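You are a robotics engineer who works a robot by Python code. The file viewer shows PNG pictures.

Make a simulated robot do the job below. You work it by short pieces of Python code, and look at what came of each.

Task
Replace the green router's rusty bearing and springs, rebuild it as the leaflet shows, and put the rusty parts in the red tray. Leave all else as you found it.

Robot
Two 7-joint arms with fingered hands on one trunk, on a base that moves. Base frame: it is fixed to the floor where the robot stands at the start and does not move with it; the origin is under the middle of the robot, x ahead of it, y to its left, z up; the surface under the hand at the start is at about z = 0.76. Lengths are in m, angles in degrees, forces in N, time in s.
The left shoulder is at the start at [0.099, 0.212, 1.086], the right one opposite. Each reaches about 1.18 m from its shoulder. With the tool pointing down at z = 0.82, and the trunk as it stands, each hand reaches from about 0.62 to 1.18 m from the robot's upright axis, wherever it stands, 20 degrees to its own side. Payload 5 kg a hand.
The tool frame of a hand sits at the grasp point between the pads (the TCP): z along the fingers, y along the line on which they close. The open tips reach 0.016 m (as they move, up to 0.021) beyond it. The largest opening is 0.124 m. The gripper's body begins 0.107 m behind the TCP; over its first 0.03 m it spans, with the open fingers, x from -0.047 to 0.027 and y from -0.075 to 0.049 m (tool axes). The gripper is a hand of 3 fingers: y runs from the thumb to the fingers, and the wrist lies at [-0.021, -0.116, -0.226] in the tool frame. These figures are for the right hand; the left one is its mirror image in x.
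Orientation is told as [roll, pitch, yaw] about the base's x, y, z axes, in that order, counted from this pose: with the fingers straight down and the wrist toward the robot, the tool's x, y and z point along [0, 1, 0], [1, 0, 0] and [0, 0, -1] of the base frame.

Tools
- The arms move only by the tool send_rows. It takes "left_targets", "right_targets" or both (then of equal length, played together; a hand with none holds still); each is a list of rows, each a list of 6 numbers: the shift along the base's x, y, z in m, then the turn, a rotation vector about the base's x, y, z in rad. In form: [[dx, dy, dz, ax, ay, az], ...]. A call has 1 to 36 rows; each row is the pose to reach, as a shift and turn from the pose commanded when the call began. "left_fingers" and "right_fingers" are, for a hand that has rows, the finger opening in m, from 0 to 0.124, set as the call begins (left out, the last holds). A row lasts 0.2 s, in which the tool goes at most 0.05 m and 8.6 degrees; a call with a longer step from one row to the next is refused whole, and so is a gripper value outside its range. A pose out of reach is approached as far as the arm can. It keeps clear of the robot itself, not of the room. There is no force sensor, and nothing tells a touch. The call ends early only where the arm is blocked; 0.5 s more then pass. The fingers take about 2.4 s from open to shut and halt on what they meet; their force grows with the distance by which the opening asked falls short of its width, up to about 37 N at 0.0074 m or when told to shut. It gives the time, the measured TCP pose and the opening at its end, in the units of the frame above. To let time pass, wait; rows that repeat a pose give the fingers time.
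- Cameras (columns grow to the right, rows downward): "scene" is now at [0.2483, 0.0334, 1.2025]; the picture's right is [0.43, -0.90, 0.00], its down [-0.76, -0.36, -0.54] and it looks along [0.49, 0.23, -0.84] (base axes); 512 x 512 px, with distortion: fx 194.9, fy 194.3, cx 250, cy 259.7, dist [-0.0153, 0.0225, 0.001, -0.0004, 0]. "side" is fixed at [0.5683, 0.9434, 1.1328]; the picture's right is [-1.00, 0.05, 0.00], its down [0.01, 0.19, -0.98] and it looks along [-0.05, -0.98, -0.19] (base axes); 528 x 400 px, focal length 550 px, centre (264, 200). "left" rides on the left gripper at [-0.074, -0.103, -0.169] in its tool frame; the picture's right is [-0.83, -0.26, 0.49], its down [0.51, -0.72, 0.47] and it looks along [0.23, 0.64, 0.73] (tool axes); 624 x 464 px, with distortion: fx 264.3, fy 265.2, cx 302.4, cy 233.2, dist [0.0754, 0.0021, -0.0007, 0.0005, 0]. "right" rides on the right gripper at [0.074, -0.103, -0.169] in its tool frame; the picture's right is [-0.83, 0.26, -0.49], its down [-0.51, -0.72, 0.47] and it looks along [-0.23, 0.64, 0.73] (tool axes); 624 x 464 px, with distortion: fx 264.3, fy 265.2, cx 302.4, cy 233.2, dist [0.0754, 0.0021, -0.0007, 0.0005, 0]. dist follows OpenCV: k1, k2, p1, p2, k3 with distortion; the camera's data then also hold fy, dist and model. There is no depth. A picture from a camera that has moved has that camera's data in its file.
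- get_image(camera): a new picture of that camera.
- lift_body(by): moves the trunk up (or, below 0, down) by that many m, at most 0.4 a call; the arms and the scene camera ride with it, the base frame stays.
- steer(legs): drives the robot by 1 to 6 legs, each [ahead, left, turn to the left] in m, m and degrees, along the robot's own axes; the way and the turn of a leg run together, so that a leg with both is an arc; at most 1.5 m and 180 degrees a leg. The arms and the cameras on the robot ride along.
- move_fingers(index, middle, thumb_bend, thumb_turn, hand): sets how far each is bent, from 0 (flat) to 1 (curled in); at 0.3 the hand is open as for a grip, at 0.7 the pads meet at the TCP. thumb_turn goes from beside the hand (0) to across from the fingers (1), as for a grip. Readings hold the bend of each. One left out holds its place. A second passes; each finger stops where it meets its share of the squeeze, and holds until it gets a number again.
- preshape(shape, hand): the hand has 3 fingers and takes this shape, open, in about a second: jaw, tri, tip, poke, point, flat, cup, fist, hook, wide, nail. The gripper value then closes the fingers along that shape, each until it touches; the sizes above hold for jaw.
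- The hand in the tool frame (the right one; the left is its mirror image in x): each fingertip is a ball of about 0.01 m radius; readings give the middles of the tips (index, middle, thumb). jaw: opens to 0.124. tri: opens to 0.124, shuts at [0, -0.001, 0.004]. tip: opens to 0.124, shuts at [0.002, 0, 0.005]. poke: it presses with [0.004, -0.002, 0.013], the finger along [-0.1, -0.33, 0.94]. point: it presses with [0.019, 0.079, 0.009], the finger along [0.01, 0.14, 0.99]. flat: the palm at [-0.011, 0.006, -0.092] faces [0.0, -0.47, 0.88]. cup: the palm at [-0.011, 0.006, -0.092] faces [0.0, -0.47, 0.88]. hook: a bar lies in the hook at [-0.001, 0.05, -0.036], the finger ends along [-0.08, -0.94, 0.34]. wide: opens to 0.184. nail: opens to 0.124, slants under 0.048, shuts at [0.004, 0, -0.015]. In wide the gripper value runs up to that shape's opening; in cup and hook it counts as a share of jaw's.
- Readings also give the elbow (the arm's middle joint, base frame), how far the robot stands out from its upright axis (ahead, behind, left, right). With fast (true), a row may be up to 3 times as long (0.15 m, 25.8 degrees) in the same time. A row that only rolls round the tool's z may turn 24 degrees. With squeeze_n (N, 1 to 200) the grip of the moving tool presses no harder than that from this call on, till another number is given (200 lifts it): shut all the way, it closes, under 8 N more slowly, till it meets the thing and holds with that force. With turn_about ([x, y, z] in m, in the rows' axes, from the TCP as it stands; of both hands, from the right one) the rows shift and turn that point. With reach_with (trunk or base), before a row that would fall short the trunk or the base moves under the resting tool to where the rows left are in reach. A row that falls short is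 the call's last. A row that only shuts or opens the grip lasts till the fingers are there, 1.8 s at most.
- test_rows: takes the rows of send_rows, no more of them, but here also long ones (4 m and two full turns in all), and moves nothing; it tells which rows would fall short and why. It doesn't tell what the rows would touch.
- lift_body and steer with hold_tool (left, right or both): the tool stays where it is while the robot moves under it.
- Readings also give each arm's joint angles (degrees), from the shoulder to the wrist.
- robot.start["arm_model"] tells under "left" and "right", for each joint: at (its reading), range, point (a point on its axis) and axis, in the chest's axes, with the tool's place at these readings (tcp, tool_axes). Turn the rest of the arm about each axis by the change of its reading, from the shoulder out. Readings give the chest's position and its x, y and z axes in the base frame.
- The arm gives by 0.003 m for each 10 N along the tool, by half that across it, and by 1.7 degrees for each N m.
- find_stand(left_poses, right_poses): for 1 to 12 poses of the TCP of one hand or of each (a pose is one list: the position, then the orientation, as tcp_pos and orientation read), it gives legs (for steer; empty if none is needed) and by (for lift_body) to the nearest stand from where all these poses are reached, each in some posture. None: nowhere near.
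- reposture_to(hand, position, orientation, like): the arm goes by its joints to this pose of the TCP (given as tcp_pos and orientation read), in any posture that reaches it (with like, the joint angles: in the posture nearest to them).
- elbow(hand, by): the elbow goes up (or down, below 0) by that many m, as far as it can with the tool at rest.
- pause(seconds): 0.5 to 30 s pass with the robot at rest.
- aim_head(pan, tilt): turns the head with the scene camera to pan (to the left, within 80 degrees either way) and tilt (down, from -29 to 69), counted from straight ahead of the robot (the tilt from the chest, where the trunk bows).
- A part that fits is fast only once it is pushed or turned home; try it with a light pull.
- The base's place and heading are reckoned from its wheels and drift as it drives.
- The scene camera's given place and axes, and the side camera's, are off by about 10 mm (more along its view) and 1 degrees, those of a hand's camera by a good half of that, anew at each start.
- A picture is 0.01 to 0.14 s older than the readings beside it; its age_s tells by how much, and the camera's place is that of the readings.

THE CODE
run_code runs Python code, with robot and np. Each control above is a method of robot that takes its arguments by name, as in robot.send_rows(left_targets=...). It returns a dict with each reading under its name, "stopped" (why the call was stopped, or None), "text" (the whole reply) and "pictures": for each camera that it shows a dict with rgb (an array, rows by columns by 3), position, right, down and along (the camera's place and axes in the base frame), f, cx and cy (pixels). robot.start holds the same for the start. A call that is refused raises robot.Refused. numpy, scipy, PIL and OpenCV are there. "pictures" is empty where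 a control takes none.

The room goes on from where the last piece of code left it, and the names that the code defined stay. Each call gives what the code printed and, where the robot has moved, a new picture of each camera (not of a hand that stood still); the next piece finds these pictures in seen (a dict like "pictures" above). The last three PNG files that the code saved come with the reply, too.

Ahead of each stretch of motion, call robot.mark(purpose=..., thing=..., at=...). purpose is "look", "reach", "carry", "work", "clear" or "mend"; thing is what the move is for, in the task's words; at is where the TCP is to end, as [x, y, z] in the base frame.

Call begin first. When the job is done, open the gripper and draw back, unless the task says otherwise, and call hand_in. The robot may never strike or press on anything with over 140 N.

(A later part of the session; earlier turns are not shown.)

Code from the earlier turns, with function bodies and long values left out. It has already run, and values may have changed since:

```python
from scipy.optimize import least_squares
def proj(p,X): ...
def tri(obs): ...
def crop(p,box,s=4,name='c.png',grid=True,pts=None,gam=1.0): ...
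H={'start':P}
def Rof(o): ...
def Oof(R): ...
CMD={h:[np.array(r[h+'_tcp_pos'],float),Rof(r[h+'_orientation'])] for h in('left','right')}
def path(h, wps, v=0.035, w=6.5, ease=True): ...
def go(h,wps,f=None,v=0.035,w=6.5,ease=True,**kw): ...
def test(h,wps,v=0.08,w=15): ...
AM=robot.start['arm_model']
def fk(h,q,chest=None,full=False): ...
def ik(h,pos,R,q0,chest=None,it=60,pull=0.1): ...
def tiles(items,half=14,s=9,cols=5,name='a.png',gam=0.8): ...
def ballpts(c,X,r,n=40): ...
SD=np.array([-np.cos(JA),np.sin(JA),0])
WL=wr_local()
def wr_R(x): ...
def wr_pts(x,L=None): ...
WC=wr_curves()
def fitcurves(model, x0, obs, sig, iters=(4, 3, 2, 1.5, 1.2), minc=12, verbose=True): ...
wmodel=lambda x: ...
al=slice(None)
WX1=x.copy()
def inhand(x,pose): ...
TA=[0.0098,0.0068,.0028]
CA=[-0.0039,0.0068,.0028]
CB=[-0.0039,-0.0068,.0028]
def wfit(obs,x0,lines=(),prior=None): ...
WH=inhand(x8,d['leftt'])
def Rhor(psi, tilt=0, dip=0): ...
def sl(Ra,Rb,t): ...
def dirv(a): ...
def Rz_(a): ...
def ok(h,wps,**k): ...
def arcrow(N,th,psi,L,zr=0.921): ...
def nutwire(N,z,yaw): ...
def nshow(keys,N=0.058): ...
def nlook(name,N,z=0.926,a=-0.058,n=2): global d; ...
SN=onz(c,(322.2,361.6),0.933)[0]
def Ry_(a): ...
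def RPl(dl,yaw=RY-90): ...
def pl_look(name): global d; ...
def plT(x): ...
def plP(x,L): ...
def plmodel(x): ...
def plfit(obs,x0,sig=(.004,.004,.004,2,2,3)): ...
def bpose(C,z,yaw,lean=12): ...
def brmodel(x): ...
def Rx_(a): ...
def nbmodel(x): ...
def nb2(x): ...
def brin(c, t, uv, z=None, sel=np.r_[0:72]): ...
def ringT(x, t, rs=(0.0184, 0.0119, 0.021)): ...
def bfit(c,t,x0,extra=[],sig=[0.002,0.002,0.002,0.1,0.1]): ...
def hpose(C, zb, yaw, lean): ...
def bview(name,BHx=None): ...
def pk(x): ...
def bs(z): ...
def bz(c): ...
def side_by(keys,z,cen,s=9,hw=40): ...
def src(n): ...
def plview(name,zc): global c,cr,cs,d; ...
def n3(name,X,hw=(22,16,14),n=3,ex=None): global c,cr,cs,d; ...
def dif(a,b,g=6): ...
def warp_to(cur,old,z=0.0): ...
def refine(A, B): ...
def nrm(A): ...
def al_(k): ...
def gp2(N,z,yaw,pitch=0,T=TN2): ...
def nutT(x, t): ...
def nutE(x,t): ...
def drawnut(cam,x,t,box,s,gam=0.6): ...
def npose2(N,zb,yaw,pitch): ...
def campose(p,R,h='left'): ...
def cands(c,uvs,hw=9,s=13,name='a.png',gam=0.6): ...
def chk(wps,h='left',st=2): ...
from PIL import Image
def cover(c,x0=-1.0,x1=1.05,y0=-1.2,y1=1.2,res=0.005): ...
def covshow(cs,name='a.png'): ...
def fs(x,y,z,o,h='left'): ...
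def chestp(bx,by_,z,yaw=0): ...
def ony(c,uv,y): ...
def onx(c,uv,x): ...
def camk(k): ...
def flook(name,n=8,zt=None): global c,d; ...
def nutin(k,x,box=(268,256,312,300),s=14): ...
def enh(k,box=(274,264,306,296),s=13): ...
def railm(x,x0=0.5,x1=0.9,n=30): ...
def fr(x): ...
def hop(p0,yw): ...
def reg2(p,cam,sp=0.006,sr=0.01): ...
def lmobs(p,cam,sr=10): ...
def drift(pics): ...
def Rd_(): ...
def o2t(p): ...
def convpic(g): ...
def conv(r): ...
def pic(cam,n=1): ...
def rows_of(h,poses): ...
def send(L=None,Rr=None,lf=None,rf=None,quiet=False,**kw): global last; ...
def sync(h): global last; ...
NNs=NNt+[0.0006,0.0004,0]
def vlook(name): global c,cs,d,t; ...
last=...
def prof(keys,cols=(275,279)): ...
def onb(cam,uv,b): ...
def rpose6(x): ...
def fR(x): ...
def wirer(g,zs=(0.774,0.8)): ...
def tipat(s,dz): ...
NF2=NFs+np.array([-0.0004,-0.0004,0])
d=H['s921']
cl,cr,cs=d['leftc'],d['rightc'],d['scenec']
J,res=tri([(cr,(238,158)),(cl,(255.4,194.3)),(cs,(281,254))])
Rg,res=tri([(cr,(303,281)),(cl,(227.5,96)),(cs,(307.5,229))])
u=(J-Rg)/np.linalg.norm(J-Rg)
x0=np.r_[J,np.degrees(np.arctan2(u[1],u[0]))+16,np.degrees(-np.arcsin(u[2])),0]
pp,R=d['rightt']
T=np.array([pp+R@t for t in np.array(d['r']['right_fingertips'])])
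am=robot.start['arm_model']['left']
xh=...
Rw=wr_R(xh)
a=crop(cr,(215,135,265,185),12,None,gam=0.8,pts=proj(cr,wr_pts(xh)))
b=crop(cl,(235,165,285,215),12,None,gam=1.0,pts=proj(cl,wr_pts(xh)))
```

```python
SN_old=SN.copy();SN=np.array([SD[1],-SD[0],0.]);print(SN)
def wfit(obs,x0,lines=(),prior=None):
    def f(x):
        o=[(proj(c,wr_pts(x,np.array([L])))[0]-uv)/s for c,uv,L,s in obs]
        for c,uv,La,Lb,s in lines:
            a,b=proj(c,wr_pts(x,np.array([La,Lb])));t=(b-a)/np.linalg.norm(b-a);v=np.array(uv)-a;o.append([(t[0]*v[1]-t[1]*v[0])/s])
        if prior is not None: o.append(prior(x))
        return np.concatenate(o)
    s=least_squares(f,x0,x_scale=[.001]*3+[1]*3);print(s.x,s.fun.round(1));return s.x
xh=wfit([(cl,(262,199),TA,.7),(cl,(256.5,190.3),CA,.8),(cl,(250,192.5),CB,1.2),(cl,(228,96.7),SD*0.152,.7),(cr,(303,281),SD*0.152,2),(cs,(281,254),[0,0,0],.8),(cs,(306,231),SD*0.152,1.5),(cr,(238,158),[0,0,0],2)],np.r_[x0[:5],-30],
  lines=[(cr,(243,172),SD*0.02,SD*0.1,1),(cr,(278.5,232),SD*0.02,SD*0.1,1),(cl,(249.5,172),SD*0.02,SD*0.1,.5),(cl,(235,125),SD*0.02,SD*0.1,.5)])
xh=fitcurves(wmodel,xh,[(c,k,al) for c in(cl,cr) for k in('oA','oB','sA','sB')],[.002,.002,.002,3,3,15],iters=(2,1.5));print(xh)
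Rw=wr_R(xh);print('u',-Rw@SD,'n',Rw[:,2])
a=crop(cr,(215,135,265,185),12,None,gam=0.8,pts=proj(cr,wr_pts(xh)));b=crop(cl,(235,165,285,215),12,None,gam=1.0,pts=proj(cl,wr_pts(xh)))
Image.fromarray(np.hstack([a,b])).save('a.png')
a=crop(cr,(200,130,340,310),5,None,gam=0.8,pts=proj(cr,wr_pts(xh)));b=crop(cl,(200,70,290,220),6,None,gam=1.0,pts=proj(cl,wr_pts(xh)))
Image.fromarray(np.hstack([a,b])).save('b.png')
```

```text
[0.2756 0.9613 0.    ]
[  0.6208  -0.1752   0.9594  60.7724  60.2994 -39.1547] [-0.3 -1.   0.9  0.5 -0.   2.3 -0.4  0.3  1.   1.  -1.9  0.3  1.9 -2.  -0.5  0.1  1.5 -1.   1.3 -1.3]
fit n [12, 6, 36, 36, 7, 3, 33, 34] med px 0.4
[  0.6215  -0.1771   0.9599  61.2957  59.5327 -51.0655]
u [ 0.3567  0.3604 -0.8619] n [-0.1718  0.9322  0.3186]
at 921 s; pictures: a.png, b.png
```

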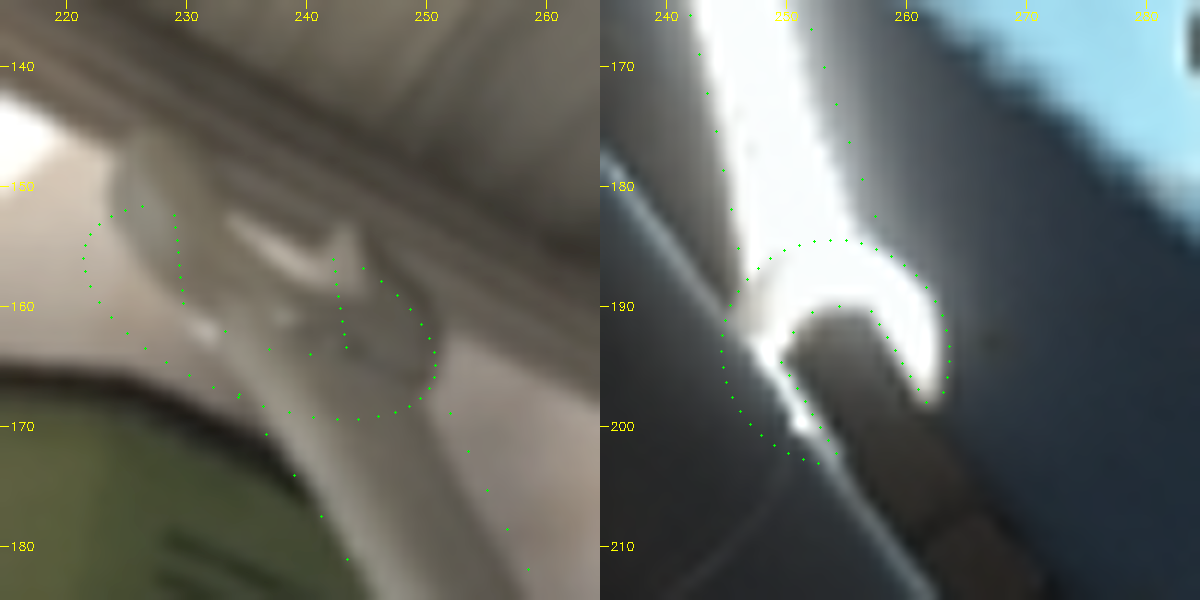

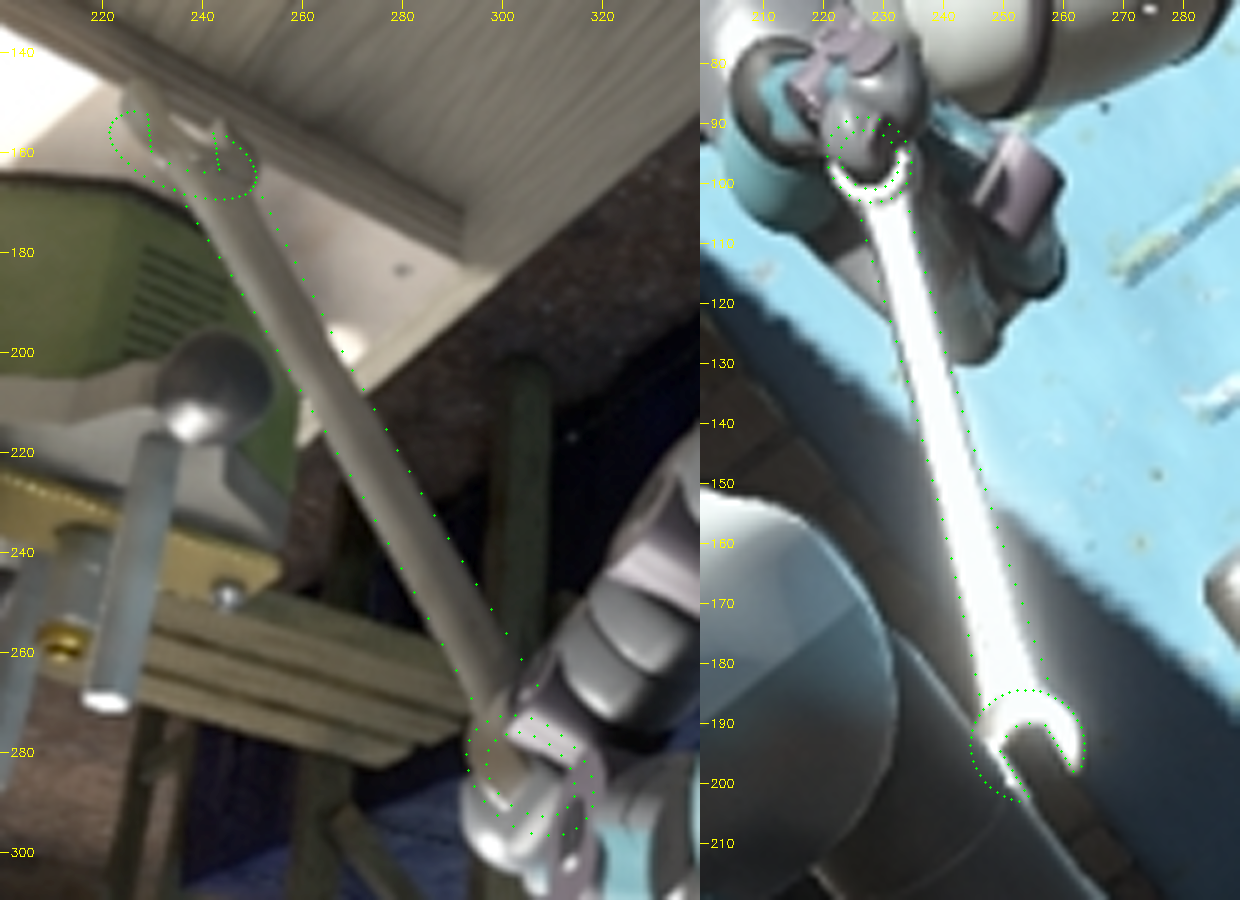

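```python
best=[]
for r0 in(-35,-25,-15,-5):
    x_=xh.copy();x_[5]=r0;x_[1]-=0.002
    x_=fitcurves(wmodel,x_,[(c,k,al) for c in(cl,cr) for k in('oA','oB','sA','sB')],[.002,.002,.002,3,3,8],iters=(2,1.5),minc=8);print(x_);best.append(x_)
Image.fromarray(np.hstack([crop(cr,(215,135,265,185),8,None,gam=0.8,pts=proj(cr,wr_pts(x_))) for x_ in best])).save('a.png')
def multi(h,p,R,chest=None,n=14,seed=0):
    lo,hi=np.array(AM[h]['range']).T;rng=np.random.default_rng(seed);S=[]
    for i in range(n):
        q0=np.array(last[h+'_joint angles']) if i==0 else lo+(hi-lo)*(0.15+0.7*rng.random(7))
        q,e,m,pts=ik(h,p,R,q0,chest,it=60)
        if e<0.002 and all(np.abs(q-s[0]).max()>50 for s in S): S.append((q,m,pts))
    for q,m,pts in S: print('  ',q.round(0),'margin',round(m),'elb',pts[3].round(2),'wr',pts[5].round(2))
    if not S: print('   none')
    return S
Rw=wr_R(best[1]);u=-Rw@SD;n=Rw[:,2];print(u,n)
G=wr_pts(best[1],np.array([SD*0.085]))[0]+[0,0,0.08]
for nm,R in(('G- top',np.c_[-u,-n,np.cross(u,n)]),('G+ bottom',np.c_[u,n,np.cross(u,n)]),('G+ top',np.c_[u,-n,np.cross(n,u)]),('G- bottom',np.c_[-u,n,np.cross(n,u)])):
    print(nm,np.linalg.det(R).round(2),R[:,2]);multi('left',G,R)
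```

```text
fit n [12, 5, 36, 36, 3, 14, 35, 27] med px 0.29
[  0.6215  -0.1797   0.9611  61.22    59.1501 -30.222 ]
fit n [12, 7, 36, 36, 3, 13, 36, 34] med px 0.29
[  0.6215  -0.1797   0.961   61.2625  59.1528 -29.7317]
fit n [12, 5, 36, 36, 3, 12, 35, 36] med px 0.3
[  0.6216  -0.1793   0.9603  61.5955  59.2304 -29.3779]
fit n [9, 15, 36, 28, 12, 10, 27, 22] med px 0.44
[ 0.6187 -0.1777  0.9647 60.2673 60.106  -3.5845]
[ 0.3609  0.3642 -0.8585] [0.1725 0.8786 0.4453]
G- top 1.0 [ 0.9165 -0.3088  0.2543]
   [ 149.    8. -134.  124.  158.   60. -156.] margin 6 elb [0.41 0.26 1.45] wr [ 0.4  -0.05  1.13]
   [  54.    1.  -39.  124.   20.  -54. -116.] margin 20 elb [0.22 0.2  0.81] wr [ 0.4  -0.05  1.13]
   [  49.   -6.  -34.  124. -159.   58.   53.] margin 5 elb [0.18 0.14 0.79] wr [ 0.4  -0.05  1.13]
   [ 89.  24. -74. 124.   2. -45. -58.] margin 20 elb [0.38 0.38 1.01] wr [ 0.4  -0.05  1.13]
   [ 131.   21. -116.  124.  -18.  -52.   -2.] margin 20 elb [0.43 0.35 1.31] wr [ 0.4  -0.05  1.13]
G+ bottom 1.0 [ 0.9165 -0.3088  0.2543]
   [ 62.  -2. -67. 102.  95.  83. -37.] margin 21 elb [0.26 0.17 0.83] wr [ 0.37 -0.23  0.99]
   [ 49.  -9. -55. 102. -96. -68. 143.] margin 14 elb [0.17 0.11 0.8 ] wr [ 0.37 -0.23  0.99]
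G+ top 1.0 [-0.9165  0.3088 -0.2543]
   none
G- bottom 1.0 [-0.9165  0.3088 -0.2543]
   none
at 921 s; pictures: a.png
```

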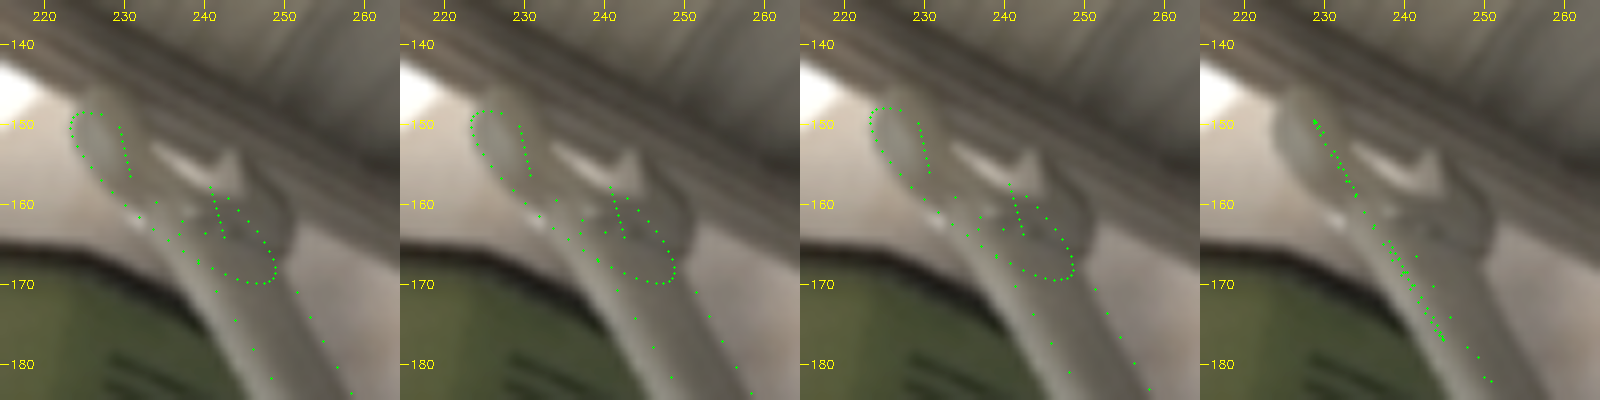

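```python
xh=best[1].copy();xh[5]=-33
cp,cR=np.array(last['chest position']),np.array(last['chest axes']).T
def Rup(psi,dip=0): return Rhor(psi,0,dip)
def gplus(N,th,L=0.095,z=0.924): return np.r_[N[:2],z]+dirv(th)*L,Rup(th-90)
print('far')
for th in(40,0,-30):
    print(th);multi('left',*gplus(NF2,th),n=10)
for sh in([-0.15,0,0],[-0.25,-0.1,0]):
  print('near',sh)
  for th in(145,115,85):
    print(th);multi('left',*gplus(NNs,th),(cp+sh,cR),n=10)
  print('far');multi('left',*gplus(NF2,0),(cp+sh,cR),n=10)
  for dip,ps in((60,-10),(90,0),(110,10)):
    print('lay',dip);multi('left',np.array([0.582,0.385,0.775]),Rup(ps,dip),(cp+sh,cR),n=10)
```

```text
far
40
   [ -46.  127.   44.  111.   40.   -5. -130.] margin 20 elb [0.28 0.58 1.29] wr [0.52 0.3  1.04]
   [ 140.   49. -144.  111.  151.    4.  123.] margin 3 elb [0.3  0.56 1.32] wr [0.52 0.3  1.04]
   [  46.   10.    4.  111. -132.   89.  -37.] margin 26 elb [0.16 0.29 0.79] wr [0.52 0.3  1.04]
   [ 116.   60. -111.  111.   72.  -16. -170.] margin 2 elb [0.25 0.61 1.2 ] wr [0.52 0.3  1.04]
   [-38. 134.  32. 111. -56.  -7. -28.] margin 13 elb [0.31 0.55 1.34] wr [0.52 0.3  1.04]
   [ 137.   51. -140.  111.    3.   -4.  -91.] margin 7 elb [0.29 0.57 1.3 ] wr [0.52 0.3  1.04]
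0
   [108.  47. -97.  84. 139. -51. 100.] margin 25 elb [0.33 0.54 1.16] wr [0.69 0.31 1.04]
   [ 131.  -22.  137.   84.  100.   96. -149.] margin 1 elb [0.43 0.06 1.3 ] wr [0.69 0.31 1.04]
   [ 66.  25. -20.  84. -95.  92. -63.] margin 23 elb [0.28 0.4  0.9 ] wr [0.69 0.31 1.04]
-30
   [107.  31. -93.  61. 139. -82.  80.] margin 25 elb [0.4  0.43 1.14] wr [0.79 0.24 1.04]
   [ 126.  -19.  137.   61.   83.  105. -154.] margin 4 elb [0.44 0.08 1.26] wr [0.79 0.24 1.04]
   [ 85.  24. -46.  61. -77. 101. -88.] margin 14 elb [0.37 0.38 1.  ] wr [0.79 0.24 1.04]
near [-0.15, 0, 0]
145
   [  42.  -14.  -25.  112.  -62. -104. -130.] margin 9 elb [-0.03  0.08  0.79] wr [ 0.31 -0.06  1.04]
   [ 117.   21. -113.  112. -128.  114.  146.] margin 1 elb [0.29 0.36 1.2 ] wr [ 0.31 -0.06  1.04]
115
   [  81.   38.  -74.  125.    7. -107.  -88.] margin 8 elb [0.15 0.48 0.99] wr [0.26 0.06 1.04]
   [  41.    7.  -26.  125.  -28.  -96. -140.] margin 19 elb [-0.03  0.25  0.77] wr [0.26 0.06 1.04]
   [  95.   40.  -91.  125. -164.  104.  104.] margin 0 elb [0.19 0.49 1.07] wr [0.26 0.06 1.04]
85
   [-46. 136.  44. 126.  14. -60. -67.] margin 11 elb [0.19 0.53 1.3 ] wr [0.28 0.18 1.04]
   [  52.   39.  -37.  126.   12.  -76. -134.] margin 18 elb [0.01 0.5  0.89] wr [0.28 0.18 1.04]
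far
   [103.  27. -83.  44. 135. -71.  92.] margin 29 elb [0.26 0.4  1.12] wr [0.69 0.31 1.04]
   [ 118.  -12.  124.   44.  109.   96. -125.] margin 11 elb [0.31 0.15 1.2 ] wr [0.69 0.31 1.04]
   [  86.   14.  -22.   44. -101.   92.  -81.] margin 23 elb [0.25 0.32 1.01] wr [0.69 0.31 1.04]
lay 60
   [ -56.  138.   54.   75.  106.  -67. -164.] margin 8 elb [0.21 0.51 1.24] wr [0.57 0.37 1.03]
   [ 118.   45. -115.   75.  -81.   72.   18.] margin 32 elb [0.19 0.53 1.21] wr [0.57 0.37 1.03]
   [  74.   35.  -35.   75. -130.  108.    8.] margin 7 elb [0.14 0.47 0.97] wr [0.57 0.37 1.03]
   [124. -18. 128.  75.  66.  61. -57.] margin 5 elb [0.3  0.1  1.25] wr [0.57 0.37 1.03]
   [-51. 141.  43.  75. -66.  62.  14.] margin 6 elb [0.22 0.49 1.27] wr [0.57 0.37 1.03]
   [ 114.   46. -108.   75.   95.  -75. -162.] margin 10 elb [0.19 0.53 1.19] wr [0.57 0.37 1.03]
lay 90
   [ 112.   22. -123.   31.  -59.  104.    4.] margin 11 elb [0.28 0.36 1.15] wr [0.7  0.36 1.  ]
   [111.  -4. 120.  31.  52. 103. -24.] margin 12 elb [0.31 0.22 1.15] wr [0.7  0.36 1.  ]
   [ 102.   -5.   83.   31.  -93. -112.  152.] margin 3 elb [0.29 0.21 1.09] wr [0.7  0.36 1.  ]
lay 110
   none
near [-0.25, -0.1, 0]
145
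   [ 109.   33. -101.  103.   36. -110.  -55.] margin 5 elb [0.15 0.34 1.15] wr [ 0.31 -0.06  1.04]
   [  51.   -7.  -15.  103.  -51.  -98. -131.] margin 16 elb [-0.05  0.04  0.8 ] wr [ 0.31 -0.06  1.04]
   [ 110.   32. -102.  103. -143.  109.  126.] margin 6 elb [0.15 0.34 1.16] wr [ 0.31 -0.06  1.04]
115
   [-49. 141.  49. 114.  31. -75. -59.] margin 6 elb [0.12 0.39 1.29] wr [0.26 0.06 1.04]
   [ 96.  48. -87. 114.  18. -87. -85.] margin 28 elb [0.05 0.44 1.1 ] wr [0.26 0.06 1.04]
   [  50.   17.  -21.  114.  -13.  -90. -137.] margin 25 elb [-0.07  0.24  0.81] wr [0.26 0.06 1.04]
   [ -48.  142.   47.  114. -149.   74.  123.] margin 5 elb [0.12 0.39 1.3 ] wr [0.26 0.06 1.04]
85
   [-45. 131.  42. 111.  16. -41. -75.] margin 16 elb [0.05 0.46 1.3 ] wr [0.28 0.18 1.04]
   [  47.   19.   -7.  111. -163.   73.    8.] margin 1 elb [-0.09  0.26  0.81] wr [0.28 0.18 1.04]
   [  62.   48.  -40.  111.   24.  -61. -137.] margin 33 elb [-0.06  0.45  0.96] wr [0.28 0.18 1.04]
   [ -50.  128.   50.  111. -161.   43.   98.] margin 3 elb [0.04 0.48 1.27] wr [0.28 0.18 1.04]
far
   none
lay 60
   [ 114.   32. -120.   38.  -67.   75.   -8.] margin 27 elb [0.15 0.34 1.18] wr [0.57 0.37 1.03]
   [  90.   28.  -36.   38. -137.   98.  -13.] margin 17 elb [0.13 0.32 1.04] wr [0.57 0.37 1.03]
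   [114.   0. 120.  38.  62.  74. -44.] margin 23 elb [0.21 0.15 1.18] wr [0.57 0.37 1.03]
lay 90
   none
lay 110
   none
at 921 s; pictures: none, as the robot has not moved
```

```python
ims=[]
for k in H:
    if k.startswith('w') and k[1:].isdigit():
        for cam in('leftc','rightc'):
            if cam in H[k]: ims.append((k,cam))
print(ims)
RG0=wr_pts(WX1,np.array([SD*0.152]))[0];print(RG0)
out=[]
for k in H:
    for cam in('leftc','rightc','left','right'):
        if isinstance(H[k],dict) and cam in H[k] and cam+'c' not in H[k]:
            c=H[k][cam];v=RG0-np.array(c['position']);
            if v@np.array(c['along'])>0.05 and np.linalg.norm(v)<0.42:
                m=proj(c,RG0)[0]
                if 20<m[0]<600 and 20<m[1]<440: out.append((np.linalg.norm(v).round(3),k,cam,m.round()))
print(sorted(out,key=lambda t:t[0])[:14])
tiles=[]
for dist,k,cam,m in sorted(out,key=lambda t:t[0])[:8]:
    tiles.append(crop(H[k][cam],(m[0]-20,m[1]-20,m[0]+20,m[1]+20),10,None,grid=False,gam=0.8))
Image.fromarray(np.vstack([np.hstack(tiles[:4]),np.hstack(tiles[4:8])])).save('a.png')
Image.fromarray(np.hstack([crop(H[k]['right'],(235,280,305,350),8,None,gam=0.7) for k in('w11',)]+[crop(H['w18']['right'],(285,270,355,340),8,None,gam=0.7)])).save('b.png')
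```

```text
[('w0', 'leftc'), ('w1', 'leftc'), ('w2', 'leftc'), ('w3', 'leftc'), ('w4', 'leftc'), ('w5', 'leftc'), ('w6', 'leftc'), ('w7', 'leftc'), ('w8', 'leftc'), ('w9', 'leftc'), ('w10', 'leftc'), ('w11', 'leftc'), ('w11', 'rightc'), ('w12', 'rightc'), ('w13', 'rightc'), ('w14', 'leftc'), ('w14', 'rightc'), ('w15', 'leftc'), ('w15', 'rightc'), ('w16', 'leftc'), ('w17', 'leftc'), ('w18', 'leftc'), ('w18', 'rightc'), ('w19', 'leftc'), ('w19', 'rightc'), ('w20', 'leftc'), ('w20', 'rightc'), ('w21', 'rightc'), ('w22', 'leftc'), ('w22', 'rightc'), ('w23', 'leftc'), ('w23', 'rightc'), ('w24', 'leftc'), ('w24', 'rightc'), ('w25', 'leftc'), ('w25', 'rightc'), ('w26', 'leftc'), ('w26', 'rightc'), ('w27', 'leftc'), ('w27', 'rightc'), ('w28', 'leftc'), ('w28', 'rightc'), ('w29', 'leftc'), ('w29', 'rightc'), ('w30', 'leftc'), ('w30', 'rightc'), ('w31', 'leftc'), ('w31', 'rightc'), ('w32', 'leftc'), ('w32', 'rightc'), ('w33', 'leftc'), ('w33', 'rightc'), ('w34', 'leftc'), ('w34', 'rightc'), ('w35', 'leftc'), ('w35', 'rightc'), ('w50', 'leftc'), ('w51', 'leftc'), ('w52', 'leftc'), ('w53', 'leftc'), ('w54', 'leftc')]
[0.5932 0.4357 0.7632]
Traceback (most recent call last):
  File "code418", line 12, in <module>
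    c=H[k][cam];v=RG0-np.array(c['position']);
                               ~^^^^^^^^^^^^
IndexError: only integers, slices (`:`), ellipsis (`...`), numpy.newaxis (`None`) and integer or boolean arrays are valid indices
at 921 s; pictures: none, as the robot has not moved
```

```python
out=[]
for k in ('w0','w1','w2','w3','w4'):
    c=H[k]['leftc'];v=RG0-np.array(c['position']);m=proj(c,RG0)[0];out.append((np.linalg.norm(v).round(3),k,m.round()))
print(out)
tiles=[crop(H[k]['left'],(m[0]-20,m[1]-20,m[0]+20,m[1]+20),8,None,grid=False,gam=0.8) for dist,k,m in out if 20<m[0]<600 and 20<m[1]<440]
if tiles: Image.fromarray(np.hstack(tiles)).save('a.png')
Image.fromarray(np.hstack([crop(H[k]['right'],(235,280,305,350),8,None,gam=0.7) for k in('w11',)]+[crop(H['w18']['right'],(285,270,355,340),8,None,gam=0.7)])).save('b.png')
print(len(WL),{k:len(v) for k,v in WC.items()})
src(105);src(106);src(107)
```

```text
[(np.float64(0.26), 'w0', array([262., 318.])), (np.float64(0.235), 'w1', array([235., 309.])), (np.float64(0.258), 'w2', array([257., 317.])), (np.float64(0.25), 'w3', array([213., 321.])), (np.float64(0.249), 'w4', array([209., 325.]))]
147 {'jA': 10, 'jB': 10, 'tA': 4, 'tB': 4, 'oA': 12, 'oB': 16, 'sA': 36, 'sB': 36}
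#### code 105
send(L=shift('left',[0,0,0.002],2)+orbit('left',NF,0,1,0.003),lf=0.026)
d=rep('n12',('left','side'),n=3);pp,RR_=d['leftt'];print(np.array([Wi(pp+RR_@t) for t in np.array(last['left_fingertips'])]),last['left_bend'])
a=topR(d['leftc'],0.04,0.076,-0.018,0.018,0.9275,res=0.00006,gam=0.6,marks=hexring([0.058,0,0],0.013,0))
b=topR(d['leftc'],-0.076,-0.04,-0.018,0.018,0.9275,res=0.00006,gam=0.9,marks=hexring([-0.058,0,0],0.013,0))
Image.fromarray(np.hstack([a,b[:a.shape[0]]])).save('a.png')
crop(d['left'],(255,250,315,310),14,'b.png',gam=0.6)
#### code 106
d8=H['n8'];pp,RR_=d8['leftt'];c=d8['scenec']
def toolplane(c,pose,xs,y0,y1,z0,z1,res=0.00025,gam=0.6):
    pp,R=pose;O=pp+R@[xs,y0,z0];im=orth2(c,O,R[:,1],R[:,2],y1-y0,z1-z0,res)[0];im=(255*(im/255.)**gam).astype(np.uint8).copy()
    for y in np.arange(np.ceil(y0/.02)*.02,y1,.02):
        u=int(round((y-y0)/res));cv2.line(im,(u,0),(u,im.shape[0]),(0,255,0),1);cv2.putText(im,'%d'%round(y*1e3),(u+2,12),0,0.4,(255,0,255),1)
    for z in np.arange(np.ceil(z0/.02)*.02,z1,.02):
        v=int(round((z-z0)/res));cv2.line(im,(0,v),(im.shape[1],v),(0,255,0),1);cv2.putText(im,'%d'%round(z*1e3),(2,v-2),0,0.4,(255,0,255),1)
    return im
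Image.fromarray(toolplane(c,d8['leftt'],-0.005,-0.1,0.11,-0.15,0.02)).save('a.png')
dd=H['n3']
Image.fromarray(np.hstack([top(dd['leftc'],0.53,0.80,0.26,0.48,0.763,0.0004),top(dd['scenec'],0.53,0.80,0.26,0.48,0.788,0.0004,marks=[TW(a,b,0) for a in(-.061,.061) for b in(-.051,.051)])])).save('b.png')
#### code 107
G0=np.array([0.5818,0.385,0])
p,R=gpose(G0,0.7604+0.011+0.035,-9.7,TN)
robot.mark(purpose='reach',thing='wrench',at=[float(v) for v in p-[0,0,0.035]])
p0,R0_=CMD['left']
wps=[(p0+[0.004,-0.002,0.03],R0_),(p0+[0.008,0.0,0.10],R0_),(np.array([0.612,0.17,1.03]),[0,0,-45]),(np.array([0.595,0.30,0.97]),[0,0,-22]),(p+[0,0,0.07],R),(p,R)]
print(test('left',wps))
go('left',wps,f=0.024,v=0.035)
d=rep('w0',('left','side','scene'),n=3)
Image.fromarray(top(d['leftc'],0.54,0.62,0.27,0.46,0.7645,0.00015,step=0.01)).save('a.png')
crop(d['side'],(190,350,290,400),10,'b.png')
at 921 s; pictures: a.png, b.png
```

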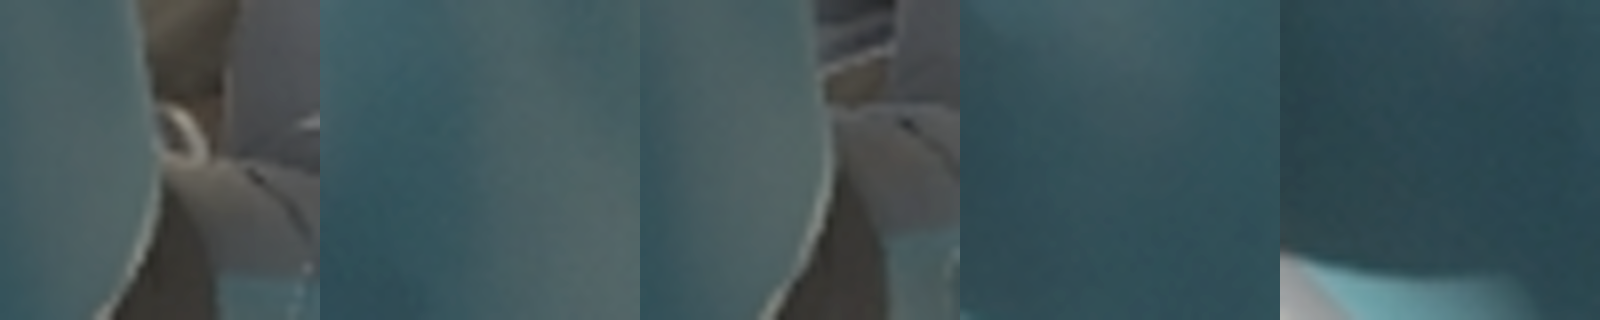

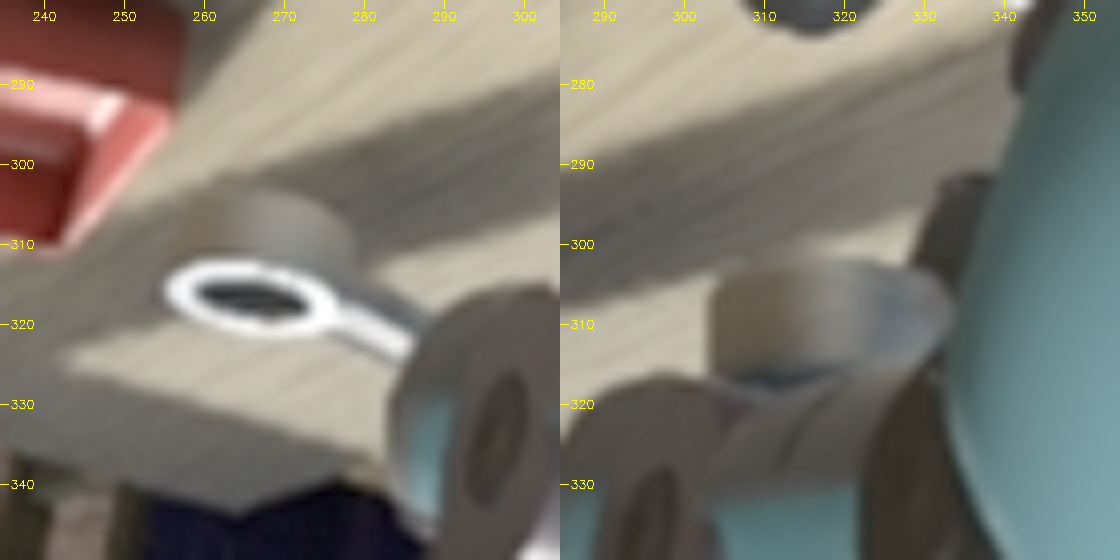

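```python
pR,RR0=d['rightt'];WHh=inhand(xh,(pR,RR0))
def hang(p,dpsi):
    R=Rz_(dpsi)@RR0;Rw=R@WHh[1];J=p+R@WHh[0];return R,J,Rw
def gminus(J,Rw,L=0.08):
    u=-Rw@SD;n=Rw[:,2];return J-u*L,np.c_[-u,-n,np.cross(u,n)]
for p in([0.62,-0.15,1.2],[0.66,0.0,1.22],[0.72,0.1,1.2]):
  for dps in(0,-30,-55):
    R,J,Rw=hang(np.array(p),dps);G,RL=gminus(J,Rw)
    qr,er,mr,ptr=ik('right',np.array(p),R,last['right_joint angles'])
    print(p,dps,'R',qr.round(0),round(er,3),'z',RL[:,2].round(2))
    for q0 in([108,47,-97,84,139,-51,160],[108,47,-97,84,-41,51,-20],[108,47,-97,110,0,-50,-50]):
        q,e,m,pts=ik('left',G,RL,q0,it=80)
        if e<0.002: print('    ',q.round(0),round(m),pts[3].round(2),pts[5].round(2))
def gm(N,th,end,L=0.078,z=0.924):
    return np.r_[N[:2],z]+dirv(th)*L,Rup(th+90 if end=='jaw' else th-90)
for sh in([0,0,0],[-0.12,0,0]):
    print(sh)
    for N,e_,ths in((NNs,'jaw',(220,180,150)),(NF2,'ring',(35,0,-30))):
        for th in ths:
            for q0 in([108,47,-97,84,139,-51,100],[108,47,-97,84,-41,51,-80]):
                q,e,m,pts=ik('left',*gm(N,th,e_),q0,(cp+sh,cR),it=80)
                if e<0.002: print(e_,th,q.round(0),round(m),pts[3].round(2),pts[5].round(2))
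```

```text
[0.62, -0.15, 1.2] 0 R [100.  54. -54.  92. -45.  88. -44.] 0.0 z [ 0.92 -0.26  0.28]
     [ 120.   34. -104.  122.  -16.  -40.  -15.] 22 [0.4  0.45 1.23] [0.45 0.02 1.14]
     [102.  35. -84. 122.  -4. -38. -40.] 22 [0.38 0.46 1.12] [0.45 0.02 1.14]
[0.62, -0.15, 1.2] -30 R [ 91.  64. -47. 112. -61.  61. -16.] 0.0 z [ 0.67 -0.69  0.28]
     [106.  38. -85. 108. 154.  -9. 165.] 7 [0.37 0.48 1.14] [0.56 0.08 1.14]
     [104.  38. -83. 108. -32.  10.  -9.] 36 [0.37 0.48 1.13] [0.56 0.08 1.14]
     [111.  38. -92. 108.   7.   9. -46.] 36 [0.37 0.48 1.18] [0.56 0.08 1.14]
[0.62, -0.15, 1.2] -55 R [ 94.  68. -52. 126. -92.  49.  25.] 0.0 z [ 0.32 -0.91  0.28]
     [ 96.  30. -68.  91. 149. -50. 165.] 7 [0.39 0.42 1.07] [0.66 0.09 1.14]
     [102.  32. -77.  91. -20.  47. -23.] 53 [0.39 0.44 1.12] [0.66 0.09 1.14]
     [117.  32. -98.  91.   5.  45. -42.] 49 [0.41 0.44 1.21] [0.66 0.09 1.14]
[0.66, 0.0, 1.22] 0 R [104.  39. -56.  87. -52.  82. -36.] 0.0 z [ 0.92 -0.26  0.28]
     [117.  52. -98. 121. 163.  22. 163.] 1 [0.3  0.57 1.22] [0.49 0.17 1.16]
     [ 121.   51. -102.  121.  -22.  -22.  -11.] 23 [0.31 0.57 1.24] [0.49 0.17 1.16]
     [105.  52. -83. 121.   1. -20. -40.] 23 [0.3  0.57 1.16] [0.49 0.17 1.16]
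[0.66, 0.0, 1.22] -30 R [101.  47. -55. 109. -75.  58.  -2.] 0.0 z [ 0.67 -0.69  0.28]
     [ 99.  50. -72. 105. 153. -28. 166.] 6 [0.3  0.56 1.12] [0.6  0.23 1.16]
     [102.  50. -76. 105. -22.  27. -19.] 39 [0.3  0.56 1.14] [0.6  0.23 1.16]
     [117.  51. -96. 105.   6.  25. -42.] 39 [0.31 0.56 1.21] [0.6  0.23 1.16]
[0.66, 0.0, 1.22] -55 R [ 105.   48.  -61.  121. -109.   55.   42.] 0.0 z [ 0.32 -0.91  0.28]
     [ 92.  38. -58.  86. 150. -65. 165.] 7 [0.35 0.48 1.07] [0.7  0.24 1.16]
     [104.  42. -76.  86. -15.  61. -26.] 54 [0.35 0.51 1.14] [0.7  0.24 1.16]
     [118.  42. -98.  86.   3.  60. -39.] 49 [0.36 0.51 1.22] [0.7  0.24 1.16]
[0.72, 0.1, 1.2] 0 R [106.  26. -59.  74. -57.  81. -39.] 0.0 z [ 0.92 -0.26  0.28]
     [106.  58. -86. 112. 158.   5. 164.] 6 [0.26 0.6  1.17] [0.55 0.27 1.14]
     [108.  58. -88. 112. -30.  -5.  -8.] 32 [0.26 0.6  1.18] [0.55 0.27 1.14]
     [103.  58. -82. 112.  -1.  -4. -38.] 32 [0.26 0.6  1.16] [0.55 0.27 1.14]
[0.72, 0.1, 1.2] -30 R [104.  34. -61.  98. -81.  56.  -1.] 0.0 z [ 0.67 -0.69  0.28]
     [ 89.  49. -58.  92. 149. -44. 165.] 7 [0.28 0.56 1.08] [0.66 0.33 1.14]
     [100.  52. -74.  92. -16.  41. -26.] 52 [0.29 0.57 1.14] [0.66 0.33 1.14]
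     [114.  53. -95.  92.   3.  40. -40.] 52 [0.29 0.58 1.2 ] [0.66 0.33 1.14]
[0.72, 0.1, 1.2] -55 R [ 107.   35.  -67.  110. -116.   53.   45.] 0.0 z [ 0.32 -0.91  0.28]
     [ 90.  36. -49.  70. 146. -82. 163.] 9 [0.35 0.47 1.06] [0.76 0.34 1.14]
     [105.  41. -77.  70. -13.  76. -30.] 39 [0.35 0.5  1.14] [0.76 0.34 1.14]
     [116.  42. -97.  70.   1.  75. -39.] 40 [0.36 0.51 1.2 ] [0.76 0.34 1.14]
[0, 0, 0]
jaw 180 [ 97.  72. -94. 128. 115. -36. 121.] 16 [0.15 0.66 1.16] [0.4  0.31 1.04]
jaw 180 [ 99.  72. -95. 128. -64.  36. -60.] 16 [0.15 0.66 1.16] [0.4  0.31 1.04]
jaw 150 [ 92.  63. -82. 110. 128. -71.  92.] 34 [0.2  0.63 1.12] [0.52 0.33 1.04]
jaw 150 [100.  64. -91. 110. -49.  68. -90.] 34 [0.21 0.63 1.15] [0.52 0.33 1.04]
ring 35 [ 137.   51. -139.  110.  130.   -1.  140.] 8 [0.29 0.57 1.3 ] [0.53 0.3  1.04]
ring 35 [ 115.   59. -110.  110.  -93.   17.   -8.] 34 [0.25 0.61 1.2 ] [0.53 0.3  1.04]
ring 0 [ 93.  48. -75.  87. 122. -58. 110.] 42 [0.3  0.54 1.09] [0.67 0.31 1.04]
ring 0 [103.  49. -90.  87. -47.  52. -75.] 57 [0.31 0.55 1.14] [0.67 0.31 1.04]
ring -30 [ 96.  32. -73.  65. 124. -88.  87.] 27 [0.38 0.44 1.08] [0.78 0.25 1.04]
ring -30 [106.  33. -91.  65. -42.  82. -98.] 33 [0.39 0.45 1.13] [0.78 0.25 1.04]
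[-0.12, 0, 0]
jaw 220 [ 123.   53. -124.  130.   16.  -28. -109.] 14 [0.17 0.58 1.23] [0.28 0.2  1.04]
jaw 180 [ 96.  62. -86. 112. 121. -45. 116.] 32 [0.09 0.62 1.13] [0.4  0.31 1.04]
jaw 180 [102.  63. -93. 112. -55.  42. -67.] 32 [0.1  0.62 1.15] [0.4  0.31 1.04]
jaw 150 [ 93.  52. -76.  91. 128. -81.  89.] 34 [0.15 0.57 1.1 ] [0.52 0.33 1.04]
jaw 150 [103.  53. -90.  91. -45.  76. -95.] 39 [0.17 0.57 1.14] [0.52 0.33 1.04]
ring 35 [ 114.   49. -106.   91.  117.  -21.  144.] 28 [0.2  0.55 1.19] [0.53 0.3  1.04]
ring 35 [ 111.   50. -102.   91.  -68.   23.  -34.] 45 [0.19 0.56 1.17] [0.53 0.3  1.04]
ring 0 [ 94.  33. -67.  60. 120. -71. 102.] 44 [0.25 0.45 1.07] [0.67 0.31 1.04]
ring 0 [104.  35. -88.  60. -43.  64. -84.] 51 [0.26 0.46 1.13] [0.67 0.31 1.04]
at 921 s; pictures: none, as the robot has not moved
```

```python
rowsH=[(v['r']['clock'],k,v['r']['right_fingertips'][0],v['r']['right_fingertips'][2],v['r']['right_tcp_pos'],[c for c in v if c in('scene','right')]) for k,v in H.items() if isinstance(v,dict) and 'r' in v and v['r'].get('clock',0)>700]
for r in sorted(rowsH,key=lambda t:t[0])[-34:]: print(r)
```

```text
(796.9, 'u15', [0.005, 0.003, 0.0044], [0.0013, -0.0062, 0.002], [0.5915, -0.6815, 1.0939], [])
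(798.0, 'u16', [0.005, 0.003, 0.0044], [0.0013, -0.0062, 0.002], [0.5908, -0.6814, 1.0943], [])
(801.2, 'u17', [0.005, 0.003, 0.0044], [0.0013, -0.0062, 0.002], [0.5916, -0.6815, 1.0938], [])
(802.2, 'u18', [0.005, 0.003, 0.0044], [0.0013, -0.0062, 0.002], [0.5917, -0.6813, 1.0938], [])
(804.4, 'u19', [0.005, 0.003, 0.0044], [0.0013, -0.0062, 0.002], [0.5916, -0.6816, 1.0938], [])
(805.5, 'u20', [0.005, 0.003, 0.0044], [0.0013, -0.0062, 0.002], [0.5924, -0.6822, 1.0949], [])
(808.2, 'u21', [0.005, 0.003, 0.0044], [0.0013, -0.0062, 0.002], [0.5921, -0.682, 1.095], [])
(812.2, 'u22', [0.005, 0.003, 0.0044], [0.0013, -0.0062, 0.002], [0.5922, -0.6822, 1.0945], [])
(817.9, 'u23', [0.005, 0.003, 0.0044], [0.0013, -0.0062, 0.002], [0.5925, -0.6816, 1.0941], [])
(822.7, 'u24', [0.005, 0.003, 0.0044], [0.0013, -0.0062, 0.002], [0.5573, -0.2267, 1.0957], [])
(822.7, 'u25', [0.005, 0.003, 0.0044], [0.0013, -0.0062, 0.002], [0.5573, -0.2267, 1.0957], ['right'])
(831.4, 'v0', [0.005, 0.003, 0.0044], [0.0013, -0.0062, 0.002], [0.5593, -0.2249, 1.0958], ['right'])
(832.3, 'v1', [0.005, 0.003, 0.0044], [0.0013, -0.0062, 0.002], [0.5594, -0.225, 1.0956], [])
(833.2, 'v2', [0.005, 0.003, 0.0044], [0.0013, -0.0062, 0.002], [0.5595, -0.225, 1.0956], [])
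(834.6, 'v3', [0.005, 0.003, 0.0044], [0.0013, -0.0062, 0.002], [0.5595, -0.225, 1.0955], [])
(843.4, 'v4', [0.0033, 0.0036, 0.005], [0.0006, -0.0062, 0.0024], [0.5597, -0.225, 1.0954], [])
(857.2, 'v5', [0.0041, 0.0037, 0.0044], [0.0015, -0.0069, 0.0022], [0.5591, -0.2262, 1.0946], [])
(868.0, 'v6', [0.0035, 0.0022, 0.0042], [-0.0006, -0.0069, 0.0022], [0.5588, -0.2252, 1.0948], [])
(868.0, 'v7', [0.0035, 0.0022, 0.0042], [-0.0006, -0.0069, 0.0022], [0.5588, -0.2252, 1.0948], ['scene', 'right'])
(872.0, 'v8', [0.0052, 0.0025, 0.004], [-0.0006, -0.0069, 0.0022], [0.5587, -0.2264, 1.0942], ['right'])
(873.8, 'v9', [0.0032, 0.003, 0.0039], [0.0011, -0.0072, 0.0022], [0.5585, -0.2266, 1.0943], [])
(876.5, 'v10', [0.0032, 0.003, 0.0039], [0.0011, -0.0072, 0.0022], [0.5586, -0.2265, 1.0943], [])
(887.2, 'v11', [0.006, 0.0023, 0.0053], [-0.0002, -0.0086, 0.0022], [0.558, -0.2256, 1.0965], [])
(887.2, 'v12', [0.006, 0.0023, 0.0053], [-0.0002, -0.0086, 0.0022], [0.558, -0.2256, 1.0965], ['right'])
(895.3, 'v13', [0.0048, 0.0006, 0.0044], [-0.0043, -0.0082, 0.0019], [0.5592, -0.2256, 1.0948], [])
(896.6, 'w50', [0.0048, 0.0006, 0.0044], [-0.0043, -0.0082, 0.0019], [0.559, -0.2252, 1.0944], [])
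(898.4, 'w51', [0.0048, 0.0006, 0.0044], [-0.0031, -0.0082, 0.0027], [0.5596, -0.2256, 1.0952], [])
(899.8, 'w52', [0.0048, 0.0006, 0.0044], [-0.0031, -0.0082, 0.0027], [0.5597, -0.2253, 1.0952], [])
(901.5, 'w53', [0.0048, 0.0006, 0.0044], [-0.0031, -0.0082, 0.0027], [0.558, -0.2263, 1.0954], [])
(902.7, 'w54', [0.0052, 0.0011, 0.004], [-0.0031, -0.0082, 0.0027], [0.5577, -0.2258, 1.0956], [])
(908.9, 'v14', [0.0069, 0.0013, 0.0042], [-0.0031, -0.0082, 0.0027], [0.5579, -0.2258, 1.0958], [])
(920.7, 'v15', [0.0048, -0.003, 0.0018], [-0.0069, -0.0028, 0.0001], [0.5576, -0.2264, 1.0957], [])
(920.7, 'v16', [0.0048, -0.003, 0.0018], [-0.0069, -0.0028, 0.0001], [0.5576, -0.2264, 1.0957], ['scene', 'right'])
(920.7, 's921', [0.0048, -0.003, 0.0018], [-0.0069, -0.0028, 0.0001], [0.5576, -0.2264, 1.0957], ['scene', 'right'])
at 921 s; pictures: none, as the robot has not moved
```

```python
PHO=np.array([0.63,-0.12,1.21]);RHO,J,Rw=hang(PHO,-28)
G,RL=gminus(J,Rw,0.076);print(G,J,Oof(RL),RL.round(2))
TJ=np.array([0,0,0.002])
PRE=G-RL@TJ-RL[:,2]*0.14+[0,0,0.0]
print(test('right',[(PHO,RHO)]))
p0,R0_=CMD['left']
P1=np.array([0.60,0.13,1.16])
wL=[(p0+[0,-0.002,0.05],R0_),(p0+[0.004,0.0,0.12],Rof([0,-30,-95])),(P1,Rof([0,-50,-70]))]
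print(test('left',wL))
q=np.array(last['left_joint angles'])
for p,R in path('left',wL,0.04,8): q,e,m,pts=ik('left',p,R,q,it=30)
print(q.round(0),e)
q2,e,m,pts=ik('left',PRE,RL,[-60,125,80,120,0,10,-40],it=80);print(PRE,q2.round(0),e,m,pts[3],pts[5])
q3,e,m,pts=ik('left',G,RL,q2,it=80);print(q3.round(0),e,m,pts[3],pts[5])
for t in np.linspace(0,1,9):
    p,R,pts,_=fk('left',q+(q2-q)*t,None,True);print(p.round(3),'cam',(p+R@[-0.074,-0.103,-0.169]).round(3),'wr',pts[5].round(2),'z',R[:,2].round(2))
```

```text
[ 0.6702 -0.12    1.1418] [ 0.7074 -0.1084  1.0766] [ 108.0186   25.4694 -125.6332] [[-0.49 -0.53  0.7 ]
 [-0.15 -0.73 -0.66]
 [ 0.86 -0.43  0.28]]
every row is in reach
right fingertips at the last pose, as now bent (base frame): [[0.635, -0.122, 1.212], [0.591, -0.184, 1.211], [0.624, -0.119, 1.215]]
left hand would fall short: row 4 (row 4: joint 1, 5 at its end (1 is at the shoulder); short by 0.008 m and 3.0 degrees; another posture of the arm reaches the last pose; with reach_with the robot looks for a place from which the rows are in reach)
left fingertips at the last pose, as now bent (base frame): [[0.599, 0.12, 1.16], [0.597, 0.176, 1.193], [0.579, 0.164, 1.189]]
[-66. 112.  98. 112. 164. -27. -80.] 0.05195142920553679
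[ 0.5714 -0.0259  1.1022] [ -49.  127.   59.  124.   66.   21. -104.] 3.483724797595346e-16 16.54887035024835 [0.2903 0.5763 1.2748] [0.465  0.2051 1.1074]
[-48. 143.  62. 109.  70.  21. -98.] 3.880132394217894e-16 4.177671813205194 [0.3734 0.4784 1.3058] [0.5638 0.1111 1.147 ]
[0.606 0.133 1.189] cam [0.466 0.29  1.212] wr [0.53 0.37 1.25] z [ 0.33 -0.69 -0.64]
[0.627 0.12  1.146] cam [0.476 0.267 1.168] wr [0.53 0.34 1.23] z [ 0.48 -0.56 -0.68]
[0.645 0.109 1.115] cam [0.488 0.25  1.129] wr [0.53 0.31 1.21] z [ 0.62 -0.45 -0.65]
[0.658 0.096 1.097] cam [0.501 0.238 1.095] wr [0.52 0.29 1.19] z [ 0.75 -0.37 -0.55]
[0.664 0.079 1.09 ] cam [0.515 0.228 1.07 ] wr [0.51 0.27 1.17] z [ 0.85 -0.34 -0.41]
[0.66  0.057 1.09 ] cam [0.528 0.217 1.052] wr [0.5  0.25 1.16] z [ 0.9  -0.37 -0.23]
[0.644 0.031 1.095] cam [0.538 0.205 1.041] wr [0.49 0.23 1.14] z [ 0.9  -0.44 -0.04]
[0.615 0.002 1.1  ] cam [0.544 0.191 1.036] wr [0.48 0.22 1.12] z [ 0.83 -0.54  0.13]
[ 0.571 -0.026  1.102] cam [0.544 0.173 1.036] wr [0.47 0.21 1.11] z [ 0.7  -0.66  0.28]
at 921 s; pictures: scene, side
```

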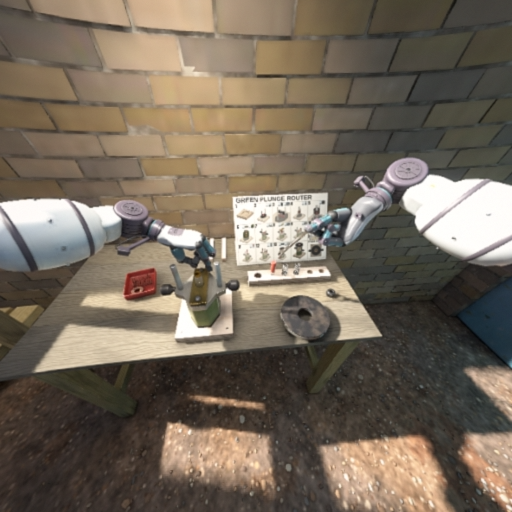

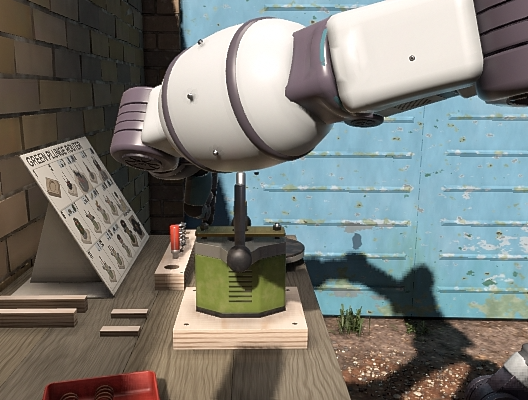

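```python
PHO=np.array([0.63,-0.08,1.26]);RHO,J,Rw=hang(PHO,-28)
G,RL=gminus(J,Rw,0.076);PRE=G-RL@TJ-RL[:,2]*0.13
print(ok('right',[(PHO,RHO)]))
for o in([0,-25,-100],[0,-30,-110],[10,-35,-105],[-10,-35,-105]):
    wL=[(p0+[0,-0.002,0.05],R0_),(p0+[0.006,0.005,0.12],sl(R0_,Rof(o),0.4)),(np.array([0.63,0.13,1.15]),Rof(o))]
    print(o,ok('left',wL))
    q=np.array(last['left_joint angles'])
    for p,R in path('left',wL,0.04,8): q,e,m,pts=ik('left',p,R,q,it=30)
    print(q.round(0),e)
q2,e,m,pts=ik('left',PRE,RL,[-60,125,80,120,0,10,-40],it=80);print(PRE,q2.round(0),e,m,pts[3],pts[5])
q3,e,m,pts=ik('left',G,RL,q2,it=80);print(q3.round(0),e,m,pts[3],pts[5])
print(robot.test_rows(right_targets=[[0,0,0,0,0,0]]).get('clock'))
```

```text
True
[0, -25, -100] True
[-54. 130.  89.  87. 152. -69. -73.] 8.655920833451827e-17
[0, -30, -110] True
[-58. 134.  92.  80. 157. -80. -80.] 5.516105264456189e-16
[10, -35, -105] True
[-60. 126.  92.  90. 160. -64. -85.] 3.011761850440484e-16
[-10, -35, -105] True
[-62. 136.  94.  76. 161. -84. -75.] 6.065740641905528e-16
[0.5784 0.0074 1.155 ] [-47. 122.  64. 124.  46.  18. -80.] 3.442207337597701e-16 18.812961947093193 [0.2526 0.6042 1.2805] [0.472  0.2385 1.1602]
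[-43. 138.  63. 110.  58.  20. -83.] 7.256795243382867e-16 9.121500977764924 [0.3425 0.5115 1.3293] [0.5637 0.1511 1.197 ]
None
at 921 s; pictures: scene, side
```

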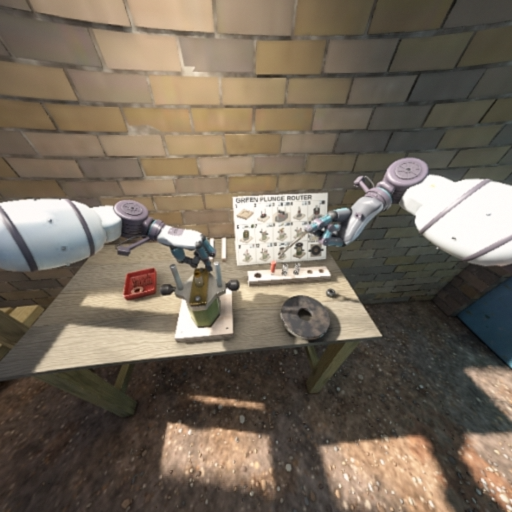

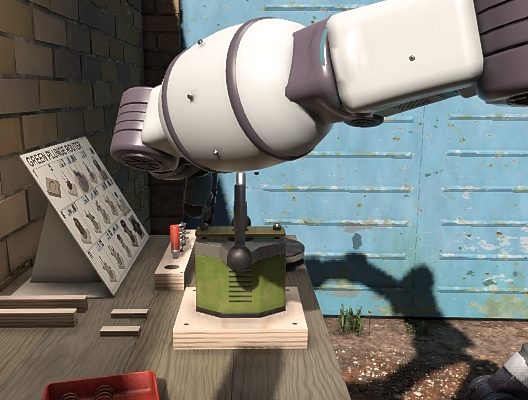

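```python
robot.mark(purpose='mend',thing='wrench',at=[float(v) for v in G])
wL=[(p0+[0,-0.002,0.05],R0_),(p0+[0.006,0.005,0.12],R0_),(np.array([0.62,0.12,1.16]),Rof([3,-25,-98]))]
if ok('left',wL):
    go('left',wL,v=0.045,quiet=True)
    print(last['left_joint angles'],last['right_fingertips'],last['clock'])
    like=[-52,122,70,124,40,16,-74]
    last=conv(robot.reposture_to(hand='left',position=[float(v) for v in PRE],orientation=[float(v) for v in Oof(RL)],like=like));print(last['text'][:300])
    print(sync('left'),last['left_joint angles'],last['right_fingertips'],last['clock'])
```

```text
[-49.3, 127.9, 82.7, 92.8, 153.9, -61.2, -72.9] [[0.0048, -0.003, 0.0018], [-0.0119, -0.0025, -0.0715], [-0.0069, -0.0028, 0.0001]] 922.8
clock: 926.5
left_tcp_pos: [0.578, 0.0089, 1.1552]
left_orientation: [107.9, 25.4, -125.4]
left_gripper_width: 0.0
left_shape: poke
left_bend: [0.71, 0.93, 1.0, 1.0]
left_fingertips: [[-0.0037, 0.0012, 0.0044], [0.0131, -0.0041, -0.0573], [-0.0073, -0.0041, -0.0503]]
left_joint angles: [-51.4, 120.6
[0.5793 0.0096 1.1546] [-51.4, 120.6, 68.7, 124.6, 39.8, 15.9, -74.7] [[0.0048, -0.003, 0.0018], [-0.0119, -0.0025, -0.0715], [-0.0067, -0.0021, 0.0009]] 926.5
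at 927 s; pictures: scene, left, side
```

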